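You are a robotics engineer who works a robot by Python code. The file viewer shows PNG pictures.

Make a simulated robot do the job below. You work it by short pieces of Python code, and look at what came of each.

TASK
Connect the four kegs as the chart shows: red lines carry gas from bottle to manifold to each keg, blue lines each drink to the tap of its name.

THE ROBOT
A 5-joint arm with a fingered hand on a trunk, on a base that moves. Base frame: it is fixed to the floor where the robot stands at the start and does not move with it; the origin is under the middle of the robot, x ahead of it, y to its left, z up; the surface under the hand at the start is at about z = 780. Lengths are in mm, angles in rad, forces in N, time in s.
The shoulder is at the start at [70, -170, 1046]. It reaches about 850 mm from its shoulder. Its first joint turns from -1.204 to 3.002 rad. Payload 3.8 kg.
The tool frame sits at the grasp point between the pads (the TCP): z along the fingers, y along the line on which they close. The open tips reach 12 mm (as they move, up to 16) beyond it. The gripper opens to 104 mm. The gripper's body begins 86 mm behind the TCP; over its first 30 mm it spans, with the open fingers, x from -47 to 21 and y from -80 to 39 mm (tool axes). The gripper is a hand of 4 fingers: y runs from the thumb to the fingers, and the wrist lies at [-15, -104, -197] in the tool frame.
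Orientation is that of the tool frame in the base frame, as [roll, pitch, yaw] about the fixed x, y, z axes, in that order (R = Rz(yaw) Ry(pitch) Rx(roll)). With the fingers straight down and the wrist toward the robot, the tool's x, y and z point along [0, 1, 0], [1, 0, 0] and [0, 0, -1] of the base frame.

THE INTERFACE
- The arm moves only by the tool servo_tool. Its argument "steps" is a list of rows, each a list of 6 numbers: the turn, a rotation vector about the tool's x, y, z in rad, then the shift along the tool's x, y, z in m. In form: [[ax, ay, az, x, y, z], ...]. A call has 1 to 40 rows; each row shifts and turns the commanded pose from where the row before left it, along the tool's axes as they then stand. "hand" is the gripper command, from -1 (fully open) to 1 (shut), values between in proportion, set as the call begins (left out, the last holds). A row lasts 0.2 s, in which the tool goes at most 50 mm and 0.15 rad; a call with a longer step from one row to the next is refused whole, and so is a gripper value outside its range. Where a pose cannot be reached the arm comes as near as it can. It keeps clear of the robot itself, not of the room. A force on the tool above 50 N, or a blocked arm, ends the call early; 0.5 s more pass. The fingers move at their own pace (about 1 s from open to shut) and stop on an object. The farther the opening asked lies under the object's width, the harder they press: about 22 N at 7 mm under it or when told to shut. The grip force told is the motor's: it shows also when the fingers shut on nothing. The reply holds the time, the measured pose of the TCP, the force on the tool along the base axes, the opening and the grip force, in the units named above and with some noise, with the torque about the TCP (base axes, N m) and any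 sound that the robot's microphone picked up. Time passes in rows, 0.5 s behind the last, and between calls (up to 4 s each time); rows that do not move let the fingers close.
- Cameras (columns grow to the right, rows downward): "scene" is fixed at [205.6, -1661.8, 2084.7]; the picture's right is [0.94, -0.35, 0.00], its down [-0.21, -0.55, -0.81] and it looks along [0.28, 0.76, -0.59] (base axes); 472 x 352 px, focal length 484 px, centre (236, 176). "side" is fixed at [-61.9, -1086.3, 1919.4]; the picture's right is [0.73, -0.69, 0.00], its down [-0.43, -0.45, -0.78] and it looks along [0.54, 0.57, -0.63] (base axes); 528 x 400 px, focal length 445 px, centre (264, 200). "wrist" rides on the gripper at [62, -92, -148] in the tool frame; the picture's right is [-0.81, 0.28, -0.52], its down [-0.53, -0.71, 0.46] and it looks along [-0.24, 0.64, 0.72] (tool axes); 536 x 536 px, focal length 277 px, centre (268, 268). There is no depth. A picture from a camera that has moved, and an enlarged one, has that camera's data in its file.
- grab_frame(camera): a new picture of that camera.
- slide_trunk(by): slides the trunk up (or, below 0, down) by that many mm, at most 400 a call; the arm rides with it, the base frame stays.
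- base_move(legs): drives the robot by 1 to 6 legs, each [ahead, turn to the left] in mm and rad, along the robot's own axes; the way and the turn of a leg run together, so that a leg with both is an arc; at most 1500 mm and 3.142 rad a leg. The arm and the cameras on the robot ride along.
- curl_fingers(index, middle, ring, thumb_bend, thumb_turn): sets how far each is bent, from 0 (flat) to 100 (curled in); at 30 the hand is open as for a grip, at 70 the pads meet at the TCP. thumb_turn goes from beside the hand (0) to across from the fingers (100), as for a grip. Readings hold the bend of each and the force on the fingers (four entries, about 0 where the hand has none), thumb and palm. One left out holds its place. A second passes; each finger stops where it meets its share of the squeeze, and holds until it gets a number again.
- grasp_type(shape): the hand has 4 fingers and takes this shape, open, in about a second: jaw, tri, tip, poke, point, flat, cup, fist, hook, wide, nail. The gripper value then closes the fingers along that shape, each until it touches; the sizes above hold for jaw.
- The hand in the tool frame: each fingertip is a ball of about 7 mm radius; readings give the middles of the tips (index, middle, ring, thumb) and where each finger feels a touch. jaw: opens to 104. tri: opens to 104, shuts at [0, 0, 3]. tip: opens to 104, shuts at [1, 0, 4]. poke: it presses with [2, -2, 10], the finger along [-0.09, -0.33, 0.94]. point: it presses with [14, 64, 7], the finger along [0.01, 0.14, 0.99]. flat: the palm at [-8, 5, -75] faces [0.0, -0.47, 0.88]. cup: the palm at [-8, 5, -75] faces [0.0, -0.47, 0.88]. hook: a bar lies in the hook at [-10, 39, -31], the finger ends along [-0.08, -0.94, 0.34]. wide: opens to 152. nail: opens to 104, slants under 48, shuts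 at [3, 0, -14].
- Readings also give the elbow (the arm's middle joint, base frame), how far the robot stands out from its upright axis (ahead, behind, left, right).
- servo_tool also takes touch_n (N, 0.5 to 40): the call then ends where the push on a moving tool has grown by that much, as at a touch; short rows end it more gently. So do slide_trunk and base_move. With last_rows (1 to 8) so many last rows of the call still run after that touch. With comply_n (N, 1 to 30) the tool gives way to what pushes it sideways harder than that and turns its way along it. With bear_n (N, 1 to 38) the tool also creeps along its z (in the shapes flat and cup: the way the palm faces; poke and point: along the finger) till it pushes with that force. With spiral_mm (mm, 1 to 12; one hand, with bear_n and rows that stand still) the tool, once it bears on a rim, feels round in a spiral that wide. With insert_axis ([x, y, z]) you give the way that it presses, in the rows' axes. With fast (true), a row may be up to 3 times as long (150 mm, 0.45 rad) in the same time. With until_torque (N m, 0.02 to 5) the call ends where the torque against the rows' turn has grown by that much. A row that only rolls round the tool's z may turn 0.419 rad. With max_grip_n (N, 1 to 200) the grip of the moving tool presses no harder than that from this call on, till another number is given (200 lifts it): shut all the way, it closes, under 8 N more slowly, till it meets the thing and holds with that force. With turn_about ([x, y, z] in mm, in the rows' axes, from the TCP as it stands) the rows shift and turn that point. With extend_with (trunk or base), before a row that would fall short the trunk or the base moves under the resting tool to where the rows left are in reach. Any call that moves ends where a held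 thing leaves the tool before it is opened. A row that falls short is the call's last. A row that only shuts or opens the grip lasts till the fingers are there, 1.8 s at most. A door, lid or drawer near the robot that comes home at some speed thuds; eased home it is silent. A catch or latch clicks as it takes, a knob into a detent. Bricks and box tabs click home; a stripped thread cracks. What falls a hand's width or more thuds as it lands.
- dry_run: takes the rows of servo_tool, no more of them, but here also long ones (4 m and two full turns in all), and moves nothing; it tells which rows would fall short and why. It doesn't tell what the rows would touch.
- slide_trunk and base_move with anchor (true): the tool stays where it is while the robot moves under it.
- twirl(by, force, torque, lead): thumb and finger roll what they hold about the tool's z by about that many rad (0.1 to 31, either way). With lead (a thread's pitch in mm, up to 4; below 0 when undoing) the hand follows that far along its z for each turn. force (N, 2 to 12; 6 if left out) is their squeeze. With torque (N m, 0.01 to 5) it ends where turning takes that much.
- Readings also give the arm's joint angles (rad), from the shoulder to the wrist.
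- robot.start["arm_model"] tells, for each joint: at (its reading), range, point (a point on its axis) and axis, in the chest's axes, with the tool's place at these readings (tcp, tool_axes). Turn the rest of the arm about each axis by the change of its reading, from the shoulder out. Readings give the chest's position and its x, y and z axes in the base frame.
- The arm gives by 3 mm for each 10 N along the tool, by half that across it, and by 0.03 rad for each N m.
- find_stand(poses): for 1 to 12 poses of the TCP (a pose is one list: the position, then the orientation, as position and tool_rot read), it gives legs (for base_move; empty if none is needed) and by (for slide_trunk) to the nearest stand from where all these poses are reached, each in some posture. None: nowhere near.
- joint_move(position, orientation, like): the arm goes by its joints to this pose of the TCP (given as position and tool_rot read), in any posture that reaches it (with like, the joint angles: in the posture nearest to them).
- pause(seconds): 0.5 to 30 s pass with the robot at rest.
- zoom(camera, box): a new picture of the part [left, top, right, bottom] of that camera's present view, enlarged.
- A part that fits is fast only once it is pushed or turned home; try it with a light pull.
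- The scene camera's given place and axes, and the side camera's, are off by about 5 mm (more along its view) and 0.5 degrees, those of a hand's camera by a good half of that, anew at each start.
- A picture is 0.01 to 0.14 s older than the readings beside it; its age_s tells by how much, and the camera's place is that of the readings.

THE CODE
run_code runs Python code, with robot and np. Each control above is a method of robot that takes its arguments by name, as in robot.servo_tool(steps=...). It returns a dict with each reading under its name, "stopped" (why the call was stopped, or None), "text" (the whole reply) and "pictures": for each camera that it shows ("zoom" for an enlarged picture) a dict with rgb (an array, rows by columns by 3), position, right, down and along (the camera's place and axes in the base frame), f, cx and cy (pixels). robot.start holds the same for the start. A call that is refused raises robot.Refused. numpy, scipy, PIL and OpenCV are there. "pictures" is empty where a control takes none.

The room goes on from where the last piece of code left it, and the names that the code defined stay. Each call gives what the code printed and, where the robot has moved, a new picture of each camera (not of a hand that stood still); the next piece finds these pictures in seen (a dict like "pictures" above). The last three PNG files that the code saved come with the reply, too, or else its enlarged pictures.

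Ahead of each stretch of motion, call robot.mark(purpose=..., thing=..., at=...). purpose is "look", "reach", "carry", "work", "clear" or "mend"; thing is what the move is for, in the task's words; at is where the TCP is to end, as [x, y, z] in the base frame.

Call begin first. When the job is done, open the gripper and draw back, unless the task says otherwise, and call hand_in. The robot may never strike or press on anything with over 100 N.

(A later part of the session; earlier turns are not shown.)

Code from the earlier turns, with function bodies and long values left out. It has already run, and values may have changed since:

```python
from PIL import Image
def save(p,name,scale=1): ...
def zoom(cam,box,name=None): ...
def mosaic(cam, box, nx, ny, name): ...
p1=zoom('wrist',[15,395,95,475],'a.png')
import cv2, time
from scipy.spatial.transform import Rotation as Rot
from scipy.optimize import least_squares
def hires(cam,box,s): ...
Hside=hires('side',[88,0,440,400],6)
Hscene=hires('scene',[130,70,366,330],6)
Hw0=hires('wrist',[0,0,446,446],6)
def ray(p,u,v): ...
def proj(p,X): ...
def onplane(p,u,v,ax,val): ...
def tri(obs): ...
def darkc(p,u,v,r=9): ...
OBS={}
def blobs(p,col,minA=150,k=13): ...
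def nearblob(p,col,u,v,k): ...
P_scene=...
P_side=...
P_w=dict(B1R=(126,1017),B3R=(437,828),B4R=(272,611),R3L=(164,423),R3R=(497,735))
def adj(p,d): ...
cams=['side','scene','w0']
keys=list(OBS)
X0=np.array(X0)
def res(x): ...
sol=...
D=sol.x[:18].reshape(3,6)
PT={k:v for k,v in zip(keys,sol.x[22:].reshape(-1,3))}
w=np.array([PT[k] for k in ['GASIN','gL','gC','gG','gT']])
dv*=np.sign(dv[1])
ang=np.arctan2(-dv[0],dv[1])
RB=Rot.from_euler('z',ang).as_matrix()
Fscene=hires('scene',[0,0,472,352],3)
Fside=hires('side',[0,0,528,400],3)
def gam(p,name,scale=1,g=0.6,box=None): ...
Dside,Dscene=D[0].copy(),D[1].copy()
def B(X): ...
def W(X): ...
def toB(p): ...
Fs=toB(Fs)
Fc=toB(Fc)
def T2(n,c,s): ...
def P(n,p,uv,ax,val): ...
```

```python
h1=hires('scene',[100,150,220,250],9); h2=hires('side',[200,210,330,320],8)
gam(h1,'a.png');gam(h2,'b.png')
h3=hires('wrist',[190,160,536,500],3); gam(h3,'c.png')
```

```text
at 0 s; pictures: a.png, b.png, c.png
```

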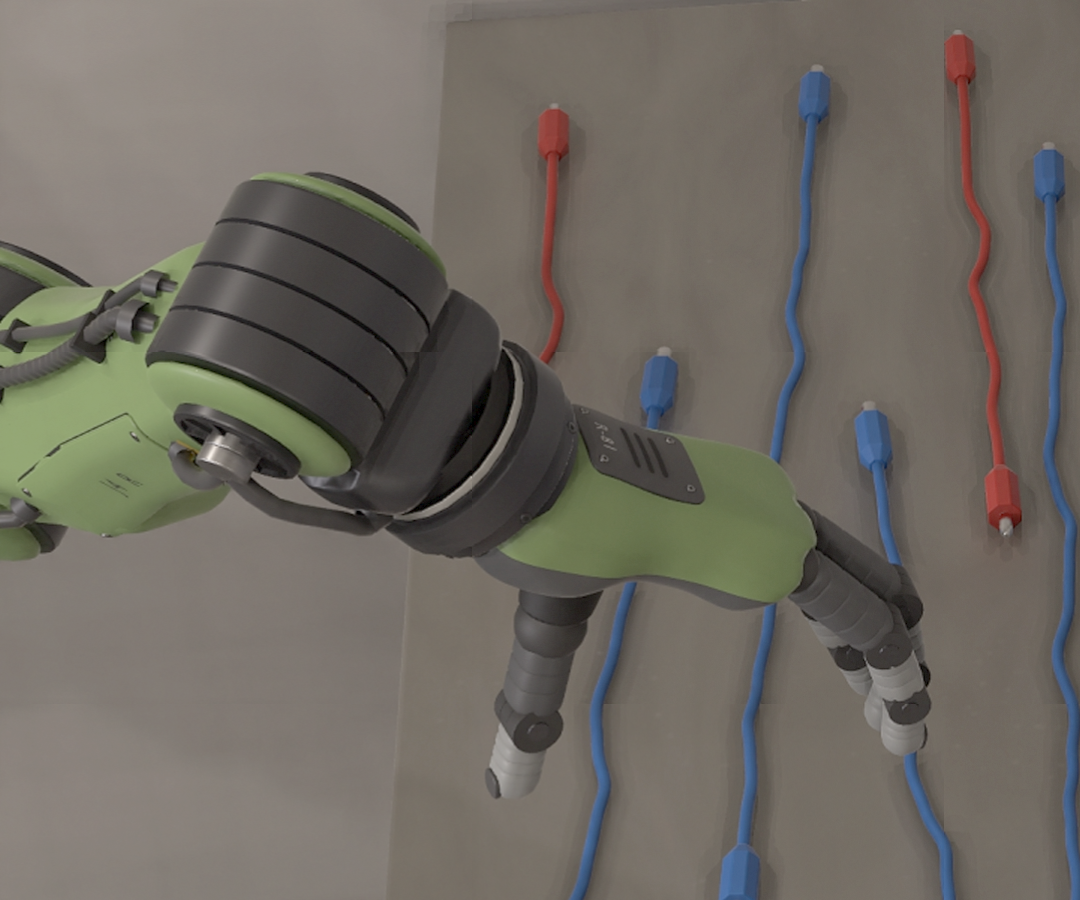

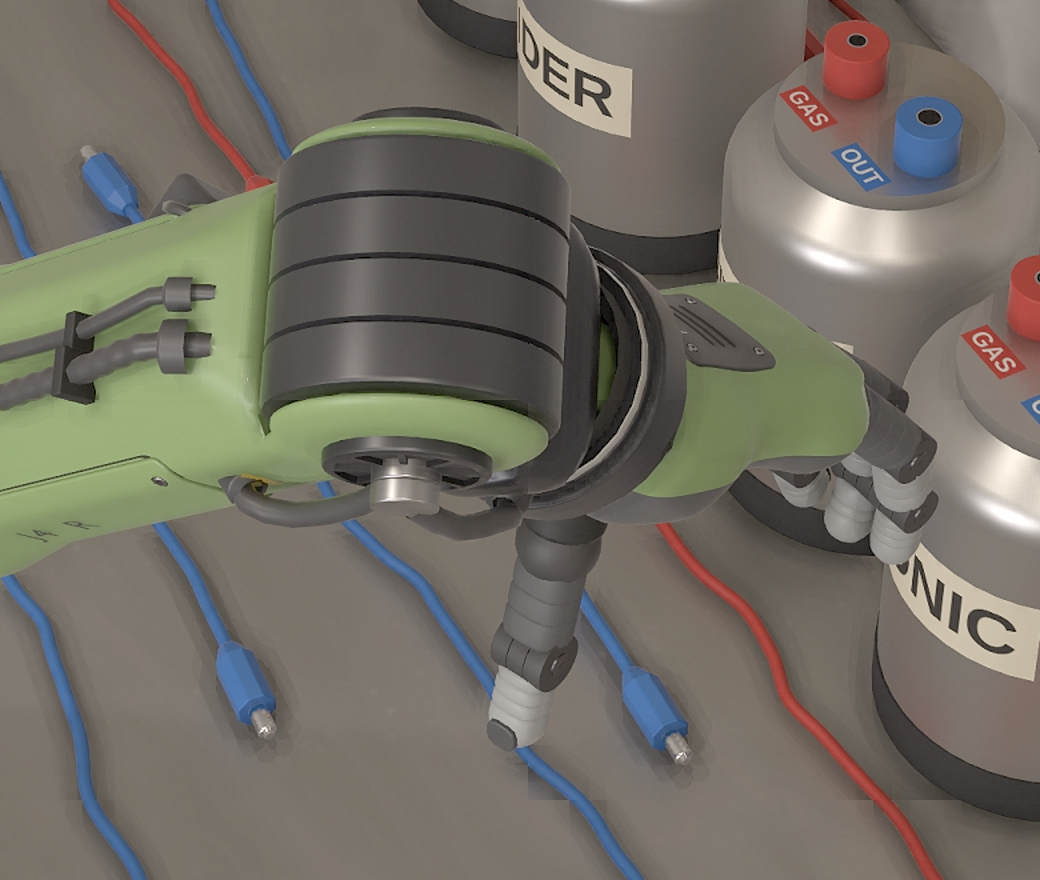

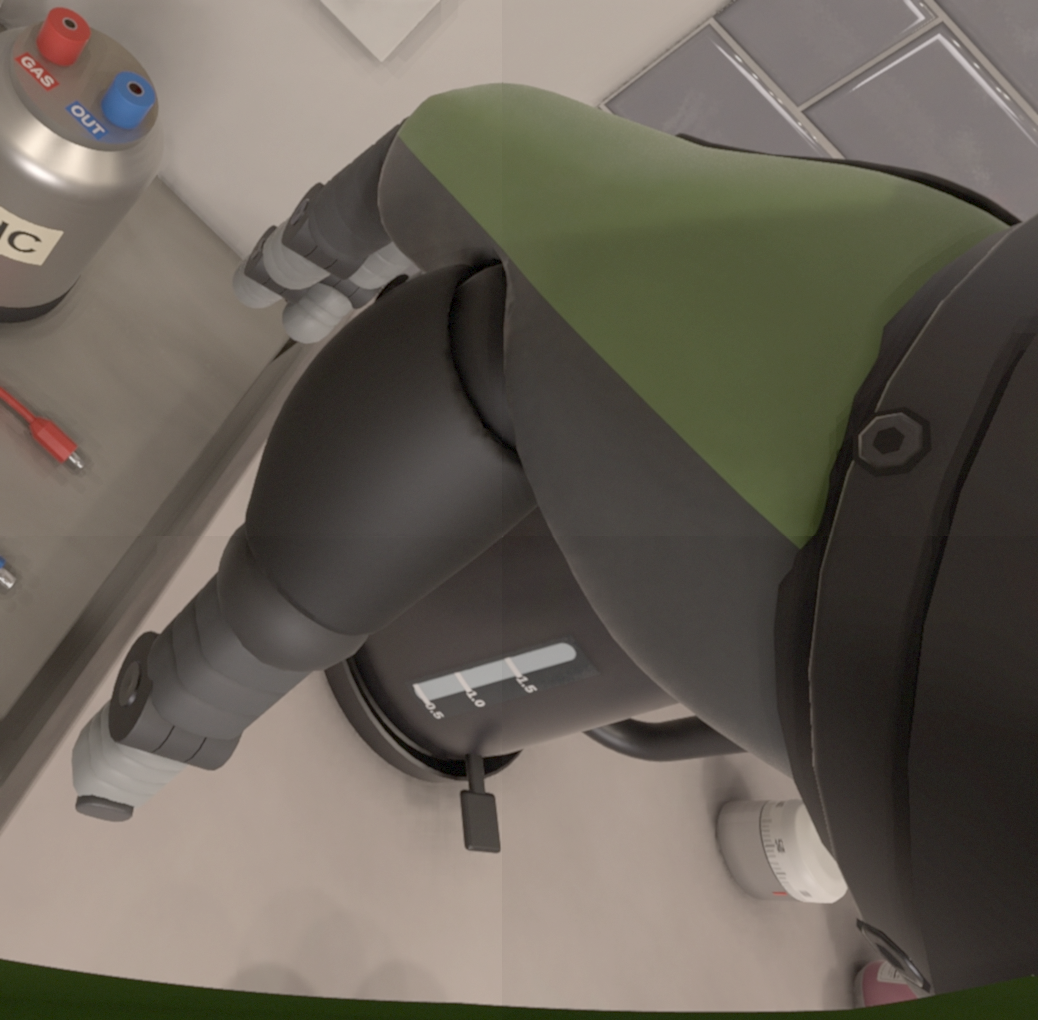

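```python
def rotm(rpy): return Rot.from_euler('xyz',rpy).as_matrix()
st=robot.start; R0=rotm(st['tool_rot']); p0=np.array(st['position'])
a1=adj(h1,Dscene); a2=adj(h2,Dside); a3=adj(h3,D[2])
def TT(n,*o):
    X,e=tri(o); print(n,(R0.T@(X-p0)).round(1),np.round(e,1))
TT('ring tip',(a1,903,733),(a2,895,540))
TT('ring DIP side',(a1,910,712),(a2,917,517))
TT('ring PIP side',(a1,890,655),(a2,917,463))
TT('ring MCP',(a1,808,575),(a2,872,412))
TT('thumb tip',(a1,513,775),(a2,514,722),(a3,115,775))
TT('thumb IP side',(a1,538,731),(a2,557,667))
TT('thumb MCP',(a1,553,625),(a2,560,545),(a3,300,590))
TT('wrist hub',(a1,222,467),(a2,405,500))
TT('plate',(a1,690,488),(a2,760,351))
TT('plate2',(a1,572,427),(a2,668,350))
for nm,t in zip(['i','m','r','t'],st['fingertips']):
    X=p0+R0@np.array(t); print(nm,proj(a1,X).round(0),proj(a2,X).round(0),proj(a3,X).round(0))
Xc=p0+R0@np.array([62,-92,-148]); print('cam',proj(a1,Xc),proj(a2,Xc))
# plug dims from wrist zoom
q1=adj(p1,D[2])
def pp(u,v,z): return B(onplane(q1,u,v,2,z))
for n,uv,z in [('front L',(264,288),790),('front R',(343,221),790),('rear L',(174,188),790),('rear R',(261,124),790),('cone L',(168,146),790),('cone R',(216,111),790),('tip',(343,300),790),('stub L',(291,268),790),('stub R',(328,238),790),('hose L',(170,133),790),('hose R',(201,112),790),('top front1',(283,263),799),('top front2',(323,235),799),('top rear1',(198,167),799),('top rear2',(237,142),799)]:
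    print(n,pp(*uv,z).round(1))
X,e=tri([(Fc,205,540),(Fs,186,722)]);print(W(X),e)
for n,c,s in [('neck base',(114,452),(48,690)),('chest bot back corner',(92,640),(72,933)),('head front bot',(131,384),(86,587)),('head front top',(176,305),(112,462)),('mast collar',(55,640),(40,945))]:
    X,e=tri([(Fc,*c),(Fs,*s)]);print(n,W(X).round(0),np.round(e,1))
```

```text
ring tip [-25.2  58.6  -1.4] [0.1 0.1]
ring DIP side [-31.2  59.7 -15. ] [0.1 0.1]
ring PIP side [-33.8  53.9 -42.9] [0.2 0.2]
ring MCP [-36.7  29.2 -84. ] [0.5 0.5]
thumb tip [  2.4 -61.4   0.8] [1.1 0.3 0.8]
thumb IP side [ -4.  -52.  -20.1] [0.4 0.4]
thumb MCP [  5.9 -42.  -52. ] [0.7 0.2 0.5]
wrist hub [ -41.  -134.2 -177. ] [0.1 0.1]
plate [ -23.5   -1.  -117.1] [0. 0.]
plate2 [ -24.6  -35.4 -146.9] [3.2 3.2]
i [874. 683.] [812. 491.] [263. 288.]
m [890. 716.] [856. 523.] [314. 321.]
r [906. 743.] [903. 549.] [371. 350.]
t [518. 783.] [527. 726.] [130. 764.]
cam [314.32380868 309.41197263] [257.41383162 261.77323563]
front L [ 445.8 -462.8  790. ]
front R [ 460.7 -464.3  790. ]
rear L [ 448.4 -436.3  790. ]
rear R [ 463.9 -438.6  790. ]
cone L [ 452.5 -429.4  790. ]
cone R [ 461.  -430.6  790. ]
tip [ 451.8 -475.5  790. ]
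stub L [ 450.5 -463.7  790. ]
stub R [ 457.4 -464.6  790. ]
hose L [ 454.1 -427.7  790. ]
hose R [ 459.4 -428.7  790. ]
top front1 [ 450.3 -462.2  799. ]
top front2 [ 457.1 -463.8  799. ]
top rear1 [ 452.9 -437.3  799. ]
top rear2 [ 459.3 -438.8  799. ]
[134.96305734  18.02693849 980.17349083] [np.float64(19.29855659971706), np.float64(19.29855659971712)]
neck base [  46.    5. 1120.] [3.9 3.9]
chest bot back corner [-32. -62. 900.] [1.3 1.3]
head front bot [  94.  -72. 1251.] [0.8 0.8]
head front top [ 160.    0. 1306.] [0.3 0.3]
mast collar [ -61. -112.  952.] [4.8 4.8]
at 0 s; pictures: none, as the robot has not moved
```

```python
src=r'''
import numpy as np
from scipy.spatial.transform import Rotation as Rot
from scipy.optimize import least_squares, brentq, minimize
ANG=-0.25493914469990103
RB=Rot.from_euler('z',ANG).as_matrix()
def Rz(a): c,s=np.cos(a),np.sin(a); return np.array([[c,-s,0],[s,c,0],[0,0,1.]])
def nrm(v): v=np.asarray(v,float); return v/np.linalg.norm(v)
def rod(k,a):
    K=np.array([[0,-k[2],k[1]],[k[2],0,-k[0]],[-k[1],k[0],0]]); return np.eye(3)+np.sin(a)*K+(1-np.cos(a))*K@K
JI=[0,1,3,5,6]
Q0=np.array([2.21657,0.91874,0.3749,-1.94569,-0.91874])
QLO=np.array([-1.15192,-0.40143,0.03491,-2.00713,-3.00197]); QHI=np.array([2.96706,2.56563,2.51327,2.00713,3.00197])
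JP=np.array([[70.0,-100.1,0.1],[70.0,-169.3,0.1],[216.7,-439.1,147.9],[303.9,-657.3,309.1],[337.0,-657.3,265.2]])
JA=np.array([nrm(a) for a in [[0,-1,0],[0.6018,0,-0.7987],[-0.6348,-0.607,-0.4781],[-0.6348,-0.607,-0.4781],[0.6018,0,-0.7987]]])
TCP0=np.array([408.3,-642.4,111.8]); RT0=np.array([[0,1.,0],[1,0,0],[0,0,-1]]).T
WT=RT0.T@(JP[3]-TCP0); RAX=RT0.T@JA[4]
def chain(q):
    R=np.eye(3); t=np.zeros(3); out=[]
    for i in range(5):
        Ri=rod(JA[i],q[i]-Q0[i]); t=R@(JP[i]-Ri@JP[i])+t; R=R@Ri; out.append((R,t))
    return out
def fk(q,base,h,full=False):
    """base=(X,Y,heading) bench frame, h chest height"""
    c=chain(q); Rb=Rz(base[2]); tb=np.array([base[0],base[1],h])
    R,t=c[4]; p=Rb@(R@TCP0+t)+tb; Rt=Rb@R@RT0
    if not full: return p,Rt
    S=Rb@JP[1]+tb; E=Rb@(c[1][0]@JP[2]+c[1][1])+tb; Wr=Rb@(c[2][0]@JP[3]+c[2][1])+tb; n=Rb@c[1][0]@JA[2]
    return p,Rt,S,E,Wr,n
U0=nrm(np.cross(JA[2],JA[1])); U0=U0*np.sign(U0@(JP[2]-JP[1])); SGU=np.sign(U0@np.cross(JA[2],JA[1]))
LU=(JP[2]-JP[1])@U0; OU=(JP[2]-JP[1])@JA[1]; LF=np.linalg.norm(JP[3]-JP[2])
def sang(a,b,ax): return np.arctan2(np.cross(a,b)@ax,a@b-(a@ax)*(b@ax))
def wrap(a,mid): return (a-mid+np.pi)%(2*np.pi)-np.pi+mid
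HS=np.arange(548,1489,10.)
def ik(p,R,base,marg=0.03):
    """all (h,q) that reach the pose from this base"""
    Rb=Rz(base[2]); w=Rb.T@(p+R@WT-np.array([base[0],base[1],0]))-JP[1]; Rc=Rb.T@R; r=Rc@RAX
    if np.hypot(w[0],w[1])>626: return []
    def geo(h,s1,s2):
        d=w[None]-np.outer(h,[0,0,1.]); n=s1*np.cross(d,r); n/=np.linalg.norm(n,axis=1)[:,None]+1e-12
        a2=s2*np.cross([0,1.,0],n); a2/=np.linalg.norm(a2,axis=1)[:,None]+1e-12
        u=SGU*np.cross(n,a2); E=LU*u+OU*a2
        return np.linalg.norm(d-E,axis=1)-LF,n,a2,E,d
    out=[]
    for s1 in (1,-1):
        for s2 in (1,-1):
            f=geo(HS,s1,s2)[0]
            for i in np.nonzero(f[:-1]*f[1:]<0)[0]:
                a,b,fa,fb=HS[i],HS[i+1],f[i],f[i+1]
                for _ in range(4):
                    h=a-fa*(b-a)/(fb-fa); e,n,a2,E,d=[x[0] for x in geo(np.array([h]),s1,s2)]
                    if e*fa>0: a,fa=h,e
                    else: b,fb=h,e
                    if abs(e)<0.02: break
                if abs(e)>0.5: continue
                q=Q0.copy()
                d1=sang(JA[1],a2,JA[0]); R1=rod(JA[0],d1)
                d2=sang(R1@JA[2],n,a2); R2=R1@rod(JA[1],d2)
                d3=sang(R2@(JP[3]-JP[2]),d-E,n); R3=R2@rod(JA[2],d3)
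                d4=sang(R3@JA[4],r,n); R4=R3@rod(JA[3],d4)
                d5=sang(R4@RT0[:,0],Rc[:,0],r)
                q=wrap(Q0+[d1,d2,d3,d4,d5],(QLO+QHI)/2)
                if np.all(q>QLO+marg) and np.all(q<QHI-marg): out.append((h,q))
    return out
def seg(a,b,r0,r1,n):
    t=np.linspace(0,1,n)[:,None]; return np.c_[np.array(a)*(1-t)+np.array(b)*t,r0*(1-t)+r1*t]
def finger(x0,x1,zt,o):
    # o: 0 shut .. 1 open
    mcp=np.array([x0,25,-88]); pip=np.array([(x0+x1)/2,40+15*o,-37-5*o+zt]); dip=np.array([x1,22+39*o,-10-3*o+zt]); tip=np.array([x1,7+52*o,4+zt])
    return np.vstack([seg(mcp,pip,11,10,4),seg(pip,dip,9,8,3)[1:],[[*tip,7]]])
def handsph(width=16,nf=2):
    o=width/104.
    F=[finger(12,6,0,o)]
    if nf>=2: F.append(finger(-11,-11,0,o))
    if nf>=3: F.append(finger(-34,-28,-3,o))
    for k,x in ((2,-11),(3,-33)):
        if nf<k: F.append(np.array([[x,25,-88,11],[x,22,-60,10],[x,18,-38,10],[x,0,-42,9],[x,-8,-58,8]]))
    mcp=np.array([5,-28-14*o,-45-7*o]); ip=np.array([2,-17-36*o,-14-6*o]); tip=np.array([0,-8-52*o,3])
    T=np.vstack([seg([4,-32,-95],mcp,19,12,4),seg(mcp,ip,11,10,3)[1:],[[*((ip+tip)/2),8]],[[*tip,7]]])
    P=[]
    for x in (-30,-11,7):
        P.append(seg([x,-35,-118],[x,22,-88],17,16,4))
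    ax=lambda s:WT+RAX*s
    FL=np.array([[*ax(45),42],[*ax(70),41],[*ax(95),34]])
    return np.vstack(F+[T]),np.vstack(P+[FL,CAMS])
CAMS=np.array([[66,-103,-160,27],[40,-95,-160,20]])
KEGS=np.array([[870,130],[846,-24.5],[840,-210],[829,-356.5]],float)
BOXES=np.array([
 [400,1020,-597,500,735,781],   # table
 [1016,1300,-2000,700,0,2500],  # wall
 [-2000,1300,497,700,0,2500],   # left wall
 [375,1020,-2000,-596,0,882],   # counter
 [1000,1020,-471,312,1024,1300],[960,1001,-435,286,1064,1104],[960,1001,-450,233,1183,1224],
 [920,978,388,432,1068,1113]],float)
BN=['table','wall','lwall','counter','board','gasbar','tapbar','block']
for y in (93,-74,-242,-409):
    BOXES=np.vstack([BOXES,[974,1001,y-23,y+23,1104,1152],[977,1001,y-33,y-17,1223,1296]]); BN+=['gauge','pipe']
def CYLS():
    c=[]
    for k in KEGS: c+=[[k[0],k[1],67,780,950],[k[0],k[1],50,780,972]]
    c+=[[958,410,43,780,1020],[958,410,22,780,1070],[780,-745,92,880,1120],[781,-675,25,1030,1085],[447,449,28,0,750],[447,-545,28,0,750]]
    return np.array(c,float)
CN=['keg']*8+['bottle','bottle','kettle','spout','leg','leg']
def sdf(P,skip=(),extra=None):
    lo=BOXES[:,0::2]; hi=BOXES[:,1::2]
    d=np.maximum(lo[None]-P[:,None],P[:,None]-hi[None]); db=np.linalg.norm(np.maximum(d,0),axis=2)+np.minimum(d.max(2),0)
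    C=CYLS(); names=BN+CN
    if extra is not None and len(extra): C=np.vstack([C,extra]); names=names+['x']*len(extra)
    dr=np.hypot(P[:,None,0]-C[None,:,0],P[:,None,1]-C[None,:,1])-C[None,:,2]; dz=np.maximum(C[None,:,3]-P[:,None,2],P[:,None,2]-C[None,:,4])
    dc=np.hypot(np.maximum(dr,0),np.maximum(dz,0))+np.minimum(np.maximum(dr,dz),0)
    d=np.hstack([db,dc])
    for i,n in enumerate(names):
        if n in skip: d[:,i]=1e3
    return d,names
def clr(S,skip=(),extra=None):
    d,names=sdf(S[:,:3],skip,extra); d=d-S[:,3:4]; i,j=np.unravel_index(d.argmin(),d.shape); return d[i,j],names[j],i
def xf(S,p,R): return np.c_[S[:,:3]@R.T+p,S[:,3]]
def armsph(S,E,Wr,n):
    return np.vstack([seg(S,E,52,45,6),seg(E,Wr,45,38,7)[1:],[[*(E+25*n),40]],[[*(E-25*n),40]],[[*(Wr+22*n),37]],[[*(Wr-22*n),37]]])
def bodysph(base,h):
    L=[[x,y,h+z,62] for x in (20,80) for y in (-45,45) for z in (-90,0,50)]+[[90,0,h+255,95],[40,0,h+150,50]]+[[-90,0,z,85] for z in np.arange(300,1750,120)]
    L=np.array(L,float); return np.c_[L[:,:3]@Rz(base[2]).T+[base[0],base[1],0],L[:,3]]
def baseok(base):
    S=np.array([[base[0],base[1],130,285.]]); return clr(S,skip=('table',))[0]
def pair(A,Bs): return (np.linalg.norm(A[:,None,:3]-Bs[None,:,:3],axis=2)-A[:,None,3]-Bs[None,:,3]).min()
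def check(q,base,h,width=16,nf=2,extra=None):
    p,R,S,E,Wr,n=fk(q,base,h,True); F,H=handsph(width,nf); F=xf(F,p,R); H=xf(H,p,R); A=armsph(S,E,Wr,n); Bd=bodysph(base,h)
    return dict(f=clr(F,extra=extra),fn=clr(F,('table',),extra),hand=clr(H,extra=extra),arm=clr(A,extra=extra),body=clr(Bd),self=min(pair(A[3:],Bd),pair(H,Bd),pair(F,Bd)),cam=pair(H[-2:-1],A[5:11]))
def grip_R(a,alpha,y):
    """tool rotation with plug axis a = cos(al) x + sin(al) z and pinch axis y"""
    a=nrm(a); y=nrm(y-(np.dot(y,a))*a); m=np.cross(a,y)
    x=np.cos(alpha)*a-np.sin(alpha)*m; z=np.sin(alpha)*a+np.cos(alpha)*m
    return np.array([x,y,z]).T
def pick_R(psi,alpha,roll=0):
    a=np.array([np.cos(psi),np.sin(psi),0]); y=np.cross([0,0,-1.],a); y=rod(a,roll)@y
    return grip_R(a,alpha,y)
def keg_R(alpha,yaw):  # yaw: heading of the fingers
    return grip_R([0,0,-1.],alpha,np.array([-np.sin(yaw),np.cos(yaw),0]))
def wall_R(alpha,roll):  # roll 0: hand from above, +90deg: hand from the right
    return grip_R([1.,0,0],alpha,rod([1,0,0],roll)@np.array([0,-1.,0]))
'''
open('kin.py','w').write(src); exec(src)
base0=(0,0,-ANG); p,R=fk(Q0,base0,1045.6); print(W(p),RB@R, WT,RAX,LU,OU,LF)
print(ik(p,R,base0)); print(check(Q0,base0,1045.6,104,3))
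print(pick_R(np.pi/2,0.3).round(2),keg_R(0.3,0).round(2),wall_R(0.3,np.pi/2).round(2))
t0=time.time()
for i in range(100): ik(p,R,base0)
print(time.time()-t0)
import os; print(os.cpu_count())
try:
    import numba; print('numba')
except Exception as e: print(e)
try:
    import matplotlib; print('mpl')
except Exception as e: print(e)
```

```text
[ 408.3 -642.4 1157.4] [[-3.8095556e-17  1.0000000e+00  0.0000000e+00]
 [ 1.0000000e+00  1.5378647e-17  0.0000000e+00]
 [ 0.0000000e+00  0.0000000e+00 -1.0000000e+00]] [ -14.9 -104.4 -197.3] [0.         0.60177445 0.79866609] 339.51724674137733 -29.76253616073585 284.9570493951676
[(np.float64(1045.6307449791314), array([ 2.21657   ,  0.9187411 ,  0.37482752, -1.94561752, -0.9187411 ]))]
{'f': (np.float64(171.29406070470682), 'kettle', np.int64(20)), 'fn': (np.float64(171.29406070470682), 'kettle', np.int64(20)), 'hand': (np.float64(210.57604864066695), 'kettle', np.int64(3)), 'arm': (np.float64(320.98191179686654), 'kettle', np.int64(14)), 'body': (np.float64(294.86667855037217), 'table', np.int64(6)), 'self': np.float64(189.348794415087), 'cam': np.float64(-31.766963450160524)}
[[ 0.    1.    0.  ]
 [ 0.96 -0.    0.3 ]
 [ 0.3   0.   -0.96]] [[-0.3  -0.    0.96]
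 [ 0.    1.    0.  ]
 [-0.96  0.   -0.3 ]] [[ 0.96  0.    0.3 ]
 [-0.3  -0.    0.96]
 [ 0.   -1.   -0.  ]]
0.2736482620239258
2
No module named 'numba'
No module named 'matplotlib'
at 0 s; pictures: none, as the robot has not moved
```

```python
PB={k:B(v) for k,v in PT.items()}
d2r=np.pi/180
def feas(p,R,base,width=16,nf=2,minc=10):
    out=[]
    for h,q in ik(p,R,base,0.08):
        c=check(q,base,h,width,nf)
        m=min(c['hand'][0],c['arm'][0],c['body'][0],c['self'])
        if m>minc: out.append((h,q,m))
    return out
def scan(name,p,Rs,bases):
    print(name)
    for b in bases:
        s=''
        for lab,R in Rs:
            f=feas(p,R,b)
            s+=' %s:%s'%(lab,'/'.join('%d'%x[0] for x in f) if f else '-')
        print('  ',(b[0],b[1],round(b[2]/d2r)),s)
bases=[(0,0,15*d2r),(150,40,15*d2r),(250,65,15*d2r),(350,90,15*d2r),(250,65,45*d2r),(250,65,-15*d2r),(350,90,45*d2r)]
scan('pick (600,100)',np.array([600,100,793.]),[(ps,pick_R(ps*d2r,20*d2r)) for ps in range(-180,180,30)],bases)
scan('keg C',np.array([846,0,1008.]),[(y,keg_R(20*d2r,y*d2r)) for y in range(-90,91,15)],bases)
scan('gas C',np.array([942,-13,1084.]),[(y,wall_R(20*d2r,y*d2r)) for y in range(-180,180,30)],bases)
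scan('tap T',np.array([942,-13,1203.]),[(y,wall_R(20*d2r,y*d2r)) for y in range(-180,180,30)],bases)
```

```text
pick (600,100)
   (0, 0, 15)  -180:- -150:- -120:- -90:- -60:- -30:- 0:- 30:- 60:- 90:1361 120:- 150:-
   (150, 40, 15)  -180:- -150:- -120:- -90:- -60:- -30:- 0:- 30:- 60:- 90:1368 120:- 150:-
   (250, 65, 15)  -180:- -150:- -120:- -90:- -60:- -30:- 0:- 30:- 60:- 90:- 120:- 150:-
   (350, 90, 15)  -180:- -150:- -120:- -90:- -60:- -30:- 0:- 30:- 60:- 90:- 120:- 150:-
   (250, 65, 45)  -180:1181 -150:1157 -120:- -90:- -60:- -30:- 0:- 30:- 60:- 90:- 120:- 150:1192
   (250, 65, -15)  -180:- -150:- -120:- -90:- -60:- -30:- 0:- 30:- 60:- 90:- 120:- 150:-
   (350, 90, 45)  -180:- -150:- -120:- -90:- -60:- -30:- 0:- 30:- 60:- 90:- 120:- 150:-
keg C
   (0, 0, 15)  -90:- -75:- -60:- -45:- -30:- -15:- 0:- 15:- 30:- 45:- 60:- 75:- 90:-
   (150, 40, 15)  -90:- -75:- -60:- -45:- -30:- -15:- 0:- 15:- 30:- 45:- 60:- 75:- 90:-
   (250, 65, 15)  -90:- -75:- -60:- -45:- -30:- -15:- 0:- 15:- 30:- 45:- 60:- 75:- 90:-
   (350, 90, 15)  -90:- -75:- -60:- -45:- -30:- -15:- 0:- 15:1224 30:1225 45:- 60:- 75:- 90:-
   (250, 65, 45)  -90:- -75:- -60:- -45:- -30:- -15:- 0:- 15:- 30:1465 45:- 60:- 75:- 90:-
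   (250, 65, -15)  -90:- -75:- -60:- -45:- -30:- -15:- 0:- 15:- 30:- 45:- 60:- 75:- 90:-
   (350, 90, 45)  -90:- -75:- -60:- -45:- -30:- -15:- 0:- 15:- 30:- 45:- 60:- 75:- 90:-
gas C
   (0, 0, 15)  -180:- -150:- -120:- -90:- -60:- -30:- 0:- 30:- 60:- 90:- 120:- 150:-
   (150, 40, 15)  -180:- -150:- -120:- -90:- -60:- -30:- 0:- 30:- 60:- 90:- 120:- 150:-
   (250, 65, 15)  -180:- -150:- -120:- -90:- -60:- -30:- 0:- 30:- 60:- 90:- 120:- 150:-
   (350, 90, 15)  -180:- -150:- -120:- -90:- -60:- -30:- 0:- 30:- 60:- 90:- 120:- 150:-
   (250, 65, 45)  -180:- -150:- -120:- -90:- -60:- -30:- 0:- 30:- 60:- 90:- 120:- 150:-
   (250, 65, -15)  -180:- -150:- -120:- -90:- -60:- -30:- 0:- 30:- 60:- 90:- 120:- 150:-
   (350, 90, 45)  -180:- -150:- -120:- -90:- -60:- -30:- 0:- 30:- 60:- 90:- 120:- 150:-
tap T
   (0, 0, 15)  -180:- -150:- -120:- -90:- -60:- -30:- 0:- 30:- 60:- 90:- 120:- 150:-
   (150, 40, 15)  -180:- -150:- -120:- -90:- -60:- -30:- 0:- 30:- 60:- 90:- 120:- 150:-
   (250, 65, 15)  -180:- -150:- -120:- -90:- -60:- -30:- 0:- 30:- 60:- 90:- 120:- 150:-
   (350, 90, 15)  -180:- -150:- -120:- -90:- -60:- -30:- 0:- 30:- 60:- 90:- 120:- 150:-
   (250, 65, 45)  -180:- -150:- -120:- -90:- -60:- -30:- 0:- 30:- 60:- 90:- 120:- 150:-
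   (250, 65, -15)  -180:- -150:- -120:- -90:- -60:- -30:- 0:- 30:- 60:- 90:- 120:- 150:-
   (350, 90, 45)  -180:- -150:- -120:- -90:- -60:- -30:- 0:- 30:- 60:- 90:- 120:- 150:-
at 0 s; pictures: none, as the robot has not moved
```

```python
src2=r'''
def vsang(a,b,ax): return np.arctan2((np.cross(a,b)*ax).sum(-1),(a*b).sum(-1)-(a*ax).sum(-1)*(b*ax).sum(-1))
def vrot(v,k,a):
    a=a[:,None]; return v*np.cos(a)+np.cross(k,v)*np.sin(a)+k*(k*v).sum(-1,keepdims=True)*(1-np.cos(a))
def vn(v): return v/(np.linalg.norm(v,axis=-1,keepdims=True)+1e-12)
Yv=np.array([0,1.,0])
def ikmany(p,R,bases,marg=0.08,dh=20):
    """returns idx,h,q,S,E,W(world) for many bases"""
    bases=np.asarray(bases,float); c,s=np.cos(bases[:,2]),np.sin(bases[:,2])
    def tob(v): v=np.broadcast_to(v,(len(bases),3)); return np.c_[c*v[:,0]+s*v[:,1],-s*v[:,0]+c*v[:,1],v[:,2]]
    ww=p+R@WT; w=tob(ww-np.c_[bases[:,:2],0*c])-JP[1]; r=tob(R@RAX); xx=tob(R[:,0])
    ok=np.nonzero(np.hypot(w[:,0],w[:,1])<626)[0]
    Hs=np.linspace(560,1480,int(920/dh)+1)
    def geo(w,r,h,s1,s2):
        d=w-h[...,None]*np.array([0,0,1.]); n=vn(s1*np.cross(d,r)); a2=vn(s2*np.cross(Yv,n)); E=LU*SGU*np.cross(n,a2)+OU*a2
        return np.linalg.norm(d-E,axis=-1)-LF,n,a2,E,d
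    I=[];Hh=[];Q=[];EE=[]
    for s1 in (1,-1):
        for s2 in (1,-1):
            f=geo(w[ok][:,None],r[ok][:,None],Hs[None],s1,s2)[0]
            i,j=np.nonzero(f[:,:-1]*f[:,1:]<0)
            if not len(i): continue
            a,b,fa,fb=Hs[j],Hs[j+1],f[i,j],f[i,j+1]; i=ok[i]
            for _ in range(4):
                h=a-fa*(b-a)/(fb-fa); e,n,a2,E,d=geo(w[i],r[i],h,s1,s2); m=e*fa>0
                a=np.where(m,h,a);fa=np.where(m,e,fa);b=np.where(m,b,h);fb=np.where(m,fb,e)
            N=len(i); k0=np.tile(JA[0],(N,1)); T=lambda v:np.tile(v,(N,1))
            d1=vsang(T(JA[1]),a2,k0); r1=lambda v:vrot(T(v),k0,d1)
            d2=vsang(r1(JA[2]),n,a2); r2=lambda v:vrot(r1(v),a2,d2)
            d3=vsang(r2(JP[3]-JP[2]),d-E,n); r3=lambda v:vrot(r2(v),n,d3)
            d4=vsang(r3(JA[4]),r[i],n); d5=vsang(vrot(r3(RT0[:,0]),n,d4),xx[i],r[i])
            q=wrap(Q0+np.c_[d1,d2,d3,d4,d5],(QLO+QHI)/2)
            m=(np.abs(e)<0.5)&np.all(q>QLO+marg,1)&np.all(q<QHI-marg,1)
            I.append(i[m]);Hh.append(h[m]);Q.append(q[m]);EE.append(E[m])
    if not I: return np.zeros(0,int),np.zeros(0),np.zeros((0,5)),np.zeros(0)
    I=np.concatenate(I);Hh=np.concatenate(Hh);Q=np.vstack(Q);E=np.vstack(EE)
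    if not len(I): return I,Hh,Q,np.zeros(0)
    cc,ss=c[I],s[I]
    def tow(v): return np.c_[cc*v[:,0]-ss*v[:,1]+bases[I,0],ss*v[:,0]+cc*v[:,1]+bases[I,1],v[:,2]+Hh]
    Sw=tow(np.tile(JP[1],(len(I),1))); Ew=tow(JP[1]+E)
    pts=[(Sw,55),(0.66*Sw+0.34*Ew,50),(0.33*Sw+0.67*Ew,48),(Ew,55),(0.66*Ew+0.34*ww,44),(0.33*Ew+0.67*ww,40),(np.tile(ww,(len(I),1)),50)]
    body=[(tow(np.tile([x,y,z],(len(I),1)).astype(float)),rr) for x,y,z,rr in [(80,45,-90,65),(80,-45,-90,65),(20,0,-90,80),(80,45,50,65),(80,-45,50,65),(90,0,255,95)]]
    cl=np.min([sdf(P)[0].min(1)-rr for P,rr in pts+body],0)
    hp=[np.tile(p+R@np.array(v),(len(I),1)) for v in [(0,0,-30),(-10,-20,-100),(62,-92,-148)]]
    sc=np.min([np.linalg.norm(P-Bp,axis=1)-rr-rb for P,rr in pts[3:]+[(x,45) for x in hp] for Bp,rb in body],0)
    return I,Hh,Q,np.minimum(cl,sc)
def basegrid(xs,ys,ths):
    G=np.array([[x,y,t] for t in ths for x in xs for y in ys],float)
    ok=sdf(np.c_[G[:,:2],np.full(len(G),130.)],skip=('table',))[0].min(1)>300
    for k in range(1):
        mx=G[:,0]-90*np.cos(G[:,2]); ok&=mx<400-110
    return G[ok]
def handclr(p,R,width=16,nf=2,extra=None,skip=()):
    F,H=handsph(width,nf); return clr(xf(F,p,R),('table',)+tuple(skip),extra),clr(xf(H,p,R),skip,extra)
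'''
open('kin2.py','w').write(src2); exec(src2)
XS=np.arange(-150,376,25);YS=np.arange(-500,201,25);TH=np.arange(-45,136,15)*d2r
G=basegrid(XS,YS,TH); print(len(G))
def fmap(poses,G=G,minc=15):
    m=np.zeros(len(G))
    for p,R in poses:
        I,h,q,c=ikmany(p,R,G); k=c>minc; m[I[k]]=np.maximum(m[I[k]],h[k])
    return m
def draw(maps,name):
    sc=4; cw,ch=len(XS)*sc+6,len(YS)*sc+6
    im=np.full((ch*len(maps)+16,cw*len(TH)+110,3),255,np.uint8)
    for j,t in enumerate(TH): cv2.putText(im,'%d'%round(t/d2r),(110+j*cw+20,12),0,0.4,(0,0,0),1)
    for r,(lab,m) in enumerate(maps):
        cv2.putText(im,lab,(2,16+r*ch+50),0,0.4,(0,0,0),1)
        col=cv2.applyColorMap(np.clip((m-700)/800*255,0,255).astype(np.uint8)[:,None],cv2.COLORMAP_JET)[:,0,::-1]
        for g,v,c in zip(G,m,col):
            j=int(round((g[2]-TH[0])/(TH[1]-TH[0]))); x=110+j*cw+int((g[0]-XS[0])/25)*sc; y=16+r*ch+int((YS[-1]-g[1])/25)*sc
            im[y:y+sc,x:x+sc]=c if v>0 else (225,225,225)
    Image.fromarray(im).save(name)
t0=time.time()
maps=[('pick %d'%ps,fmap([(np.array([600,100,793.]),pick_R(ps*d2r,20*d2r))])) for ps in range(-180,180,45)]
draw(maps,'a.png'); print(time.time()-t0)
```

```text
6233
3.8520052433013916
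at 0 s; pictures: a.png
```

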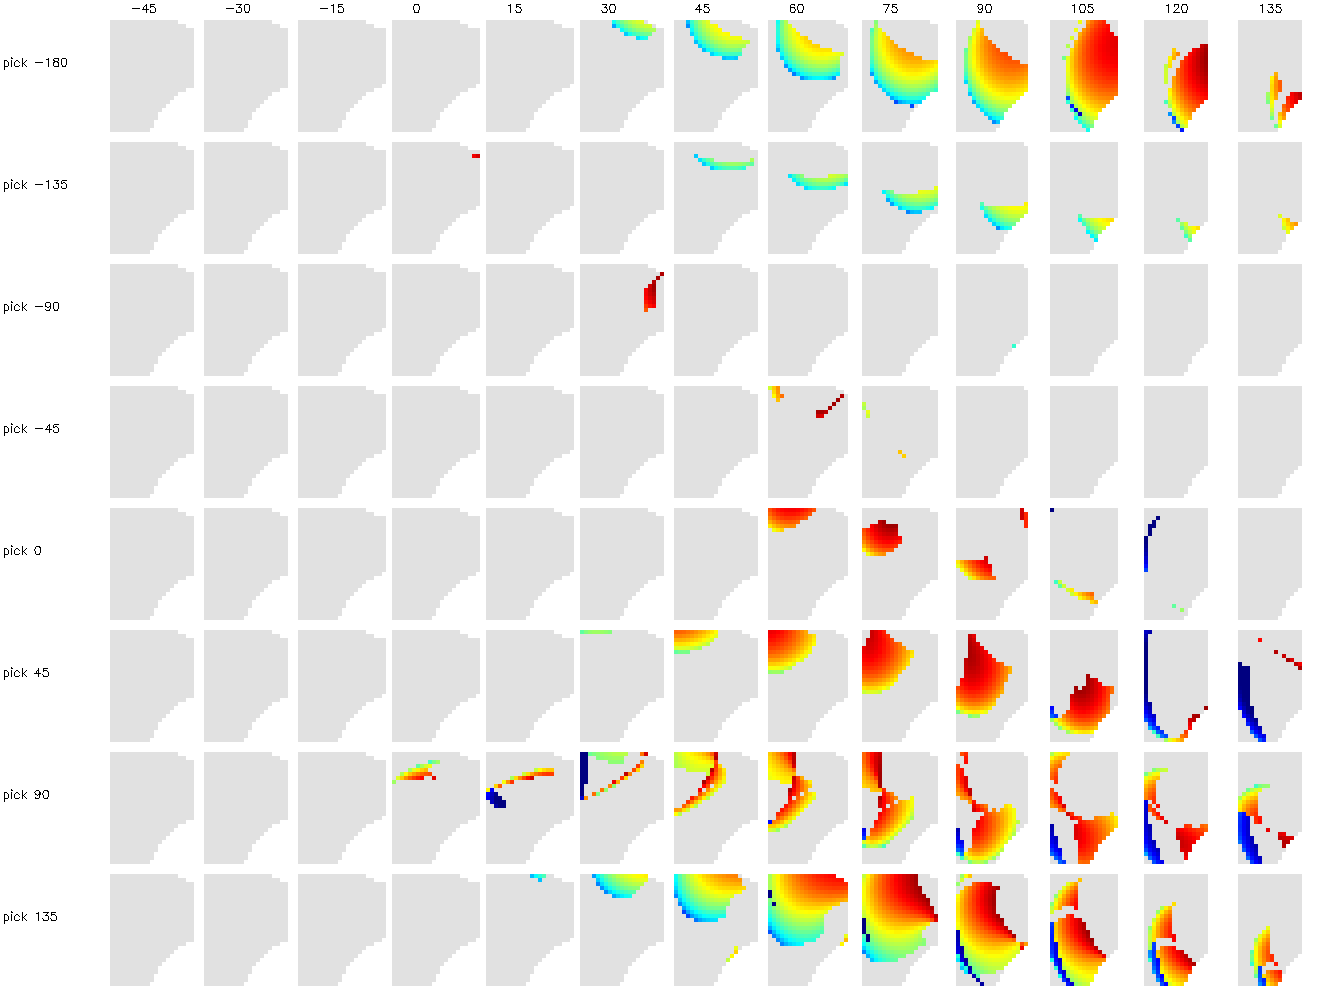

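```python
maps=[('keg yaw %d'%y,fmap([(np.array([846,0,1008.]),keg_R(20*d2r,y*d2r))])) for y in range(-60,91,30)]
draw(maps,'a.png')
maps=[('gas roll %d'%y,fmap([(np.array([942,-13,1084.]),wall_R(20*d2r,y*d2r))])) for y in range(-90,151,30)]
draw(maps,'b.png')
for y in range(-60,91,30): print('keg',y,handclr(np.array([846,0,1008.]),keg_R(20*d2r,y*d2r)))
for y in range(-90,151,30): print('gas',y,handclr(np.array([942,-13,1084.]),wall_R(20*d2r,y*d2r)),handclr(np.array([942,-13,1203.]),wall_R(20*d2r,y*d2r)))
```

```text
keg -60 ((np.float64(21.993763701981834), 'keg', np.int64(6)), (np.float64(45.540481295590915), 'keg', np.int64(11)))
keg -30 ((np.float64(21.993763701981834), 'keg', np.int64(6)), (np.float64(66.06633421470104), 'keg', np.int64(11)))
keg 0 ((np.float64(21.993763701981834), 'keg', np.int64(6)), (np.float64(59.817286260967734), 'keg', np.int64(11)))
keg 30 ((np.float64(21.993763701981834), 'keg', np.int64(6)), (np.float64(29.305276997467416), 'keg', np.int64(15)))
keg 60 ((np.float64(21.993763701981834), 'keg', np.int64(6)), (np.float64(1.7035099602370565), 'keg', np.int64(15)))
keg 90 ((np.float64(21.993763701981834), 'keg', np.int64(6)), (np.float64(-5.32014992141842), 'gasbar', np.int64(12)))
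gas -90 ((np.float64(3.993763701981834), 'gasbar', np.int64(6)), (np.float64(-7.32014992141842), 'keg', np.int64(12))) ((np.float64(3.993763701981834), 'tapbar', np.int64(6)), (np.float64(-16.296490039762944), 'gasbar', np.int64(15)))
gas -60 ((np.float64(3.993763701981834), 'gasbar', np.int64(6)), (np.float64(-16.296490039762944), 'gasbar', np.int64(15))) ((np.float64(3.993763701981834), 'tapbar', np.int64(6)), (np.float64(-16.296490039762944), 'tapbar', np.int64(15)))
gas -30 ((np.float64(3.993763701981834), 'gasbar', np.int64(6)), (np.float64(-16.270712429401613), 'tapbar', np.int64(15))) ((np.float64(3.993763701981834), 'tapbar', np.int64(6)), (np.float64(23.719081534416915), 'board', np.int64(15)))
gas 0 ((np.float64(3.993763701981834), 'gasbar', np.int64(6)), (np.float64(4.040046135870252), 'pipe', np.int64(15))) ((np.float64(3.993763701981834), 'tapbar', np.int64(6)), (np.float64(39.70350996023706), 'wall', np.int64(15)))
gas 30 ((np.float64(3.993763701981834), 'gasbar', np.int64(6)), (np.float64(23.703509960237056), 'board', np.int64(15))) ((np.float64(3.993763701981834), 'tapbar', np.int64(6)), (np.float64(39.70350996023706), 'wall', np.int64(15)))
gas 60 ((np.float64(3.993763701981834), 'gasbar', np.int64(6)), (np.float64(1.0286283677748038), 'pipe', np.int64(15))) ((np.float64(3.993763701981834), 'tapbar', np.int64(6)), (np.float64(25.594580500958116), 'tapbar', np.int64(11)))
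gas 90 ((np.float64(3.993763701981834), 'gasbar', np.int64(6)), (np.float64(-16.296490039762944), 'tapbar', np.int64(15))) ((np.float64(3.993763701981834), 'tapbar', np.int64(6)), (np.float64(24.057280796061377), 'board', np.int64(15)))
gas 120 ((np.float64(3.993763701981834), 'gasbar', np.int64(6)), (np.float64(-16.296490039762944), 'gasbar', np.int64(15))) ((np.float64(3.993763701981834), 'tapbar', np.int64(6)), (np.float64(-16.296490039762944), 'tapbar', np.int64(15)))
gas 150 ((np.float64(3.993763701981834), 'gasbar', np.int64(6)), (np.float64(-13.592936854422259), 'keg', np.int64(12))) ((np.float64(3.993763701981834), 'tapbar', np.int64(6)), (np.float64(-16.270712429401613), 'gasbar', np.int64(15)))
at 0 s; pictures: a.png, b.png
```

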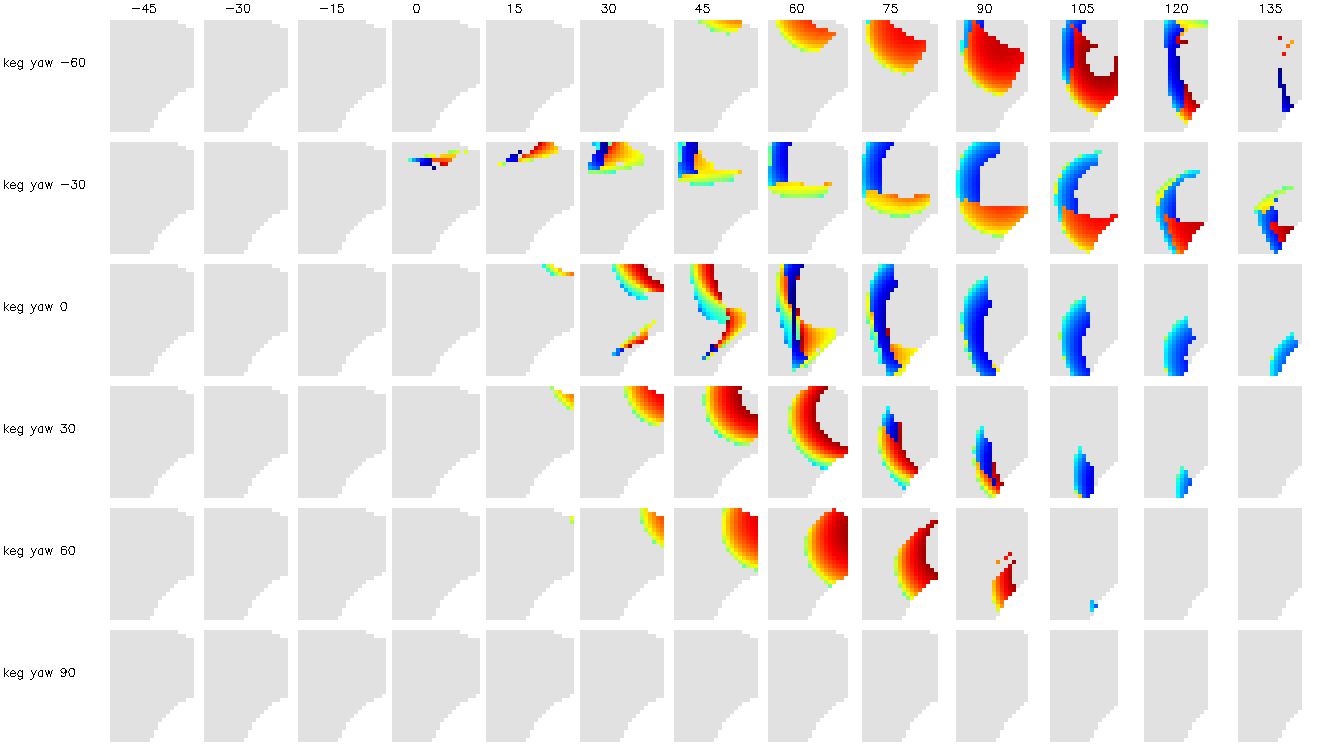

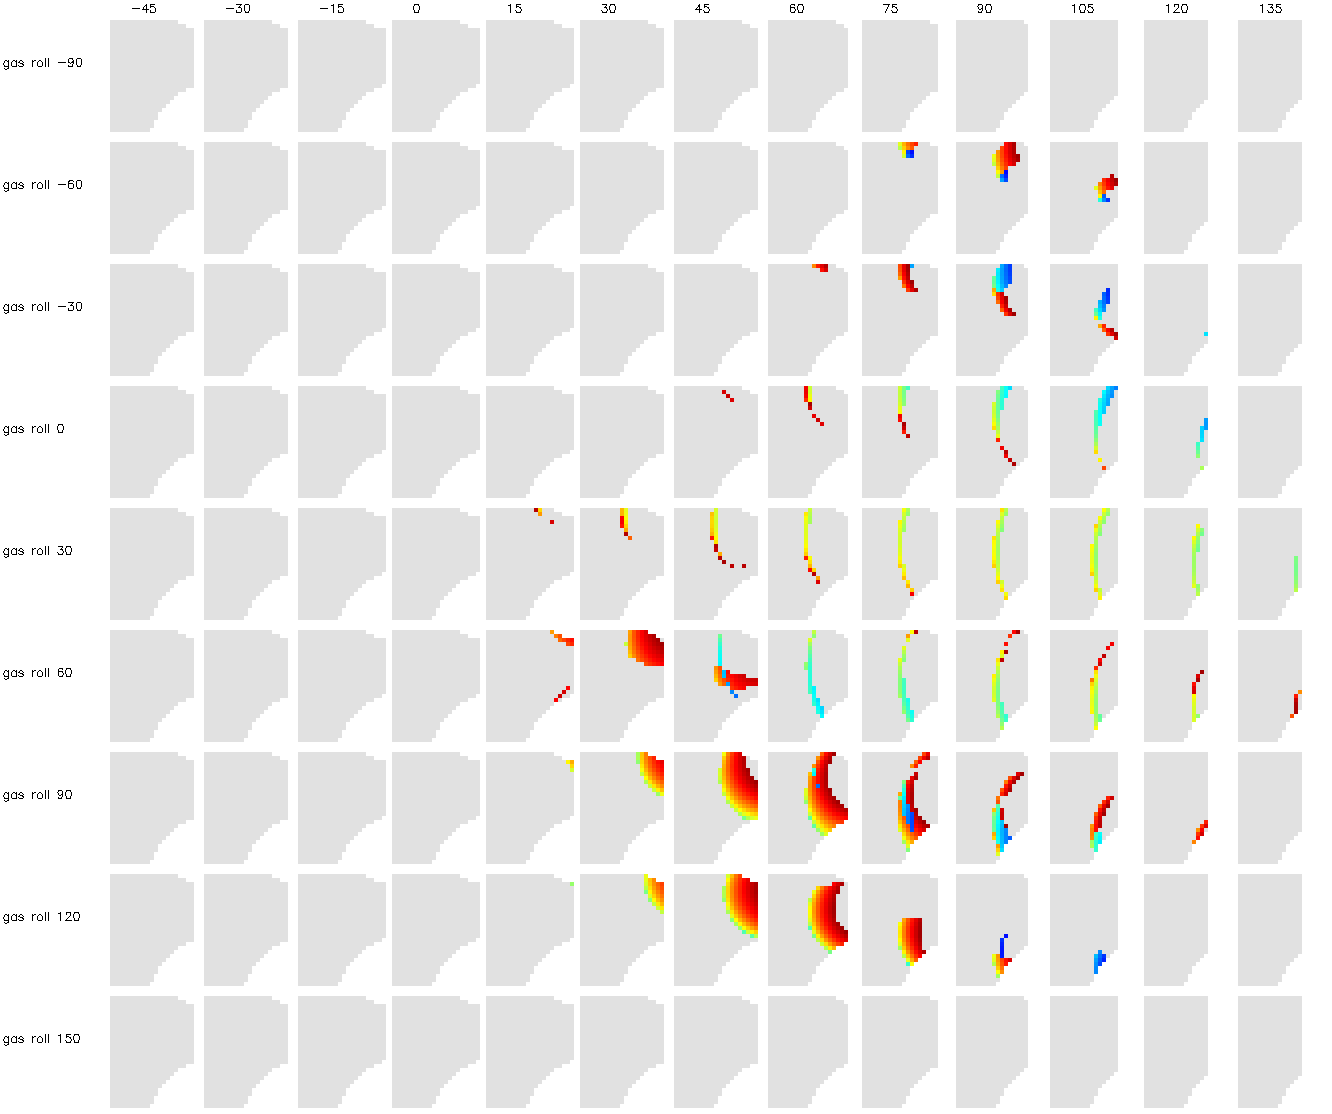

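```python
robot.mark(purpose='reach',thing='plug of the first line',at=[float(x) for x in st['position']])
r=robot.grasp_type(shape='tip'); print(r['text'])
h1=hires('scene',[130,180,210,250],10); h2=hires('side',[245,230,330,315],9)
gam(h1,'a.png');gam(h2,'b.png')
```

```text
time_s: 0.9
position: [408.8, -642.4, 1156.8]
tool_rot: [-3.141, 0.001, 1.572]
ft_force: [0.7, 0.5, 0.0]
ft_torque: [-0.02, 0.04, 0.0]
grip_width: 103.7
gripper_force: 0.1
shape: tip
bend: [31.0, 90.0, 92.0, 30.0, 97.0]
finger forces: [0.0, 0.0, 0.0, 0.0, 0.0, 0.1]
fingertips: [[0.5, 58.2, 3.2], [-8.5, -4.0, -41.9], [-25.0, -7.1, -50.2], [-0.2, -59.3, 1.9]]
joint angles: [2.217, 0.918, 0.0, 0.375, 0.0, -1.946, -0.918]
elbow: [215.1, -437.6, 1192.6]
trunk travel left (down, up): [-498.0, 442.0]
robot x, y, heading: [-2.5, -0.9, 0.002]
stands out: [475.0, 272.0, 309.0, 709.0]
chest position: [-0.3, -0.4, 1045.6]
chest axes: [[1.0, 0.0, 0.0], [0.0, 1.0, 0.0003], [0.0, -0.0003, 1.0]]
at 1 s; pictures: scene, wrist, side, a.png, b.png
```

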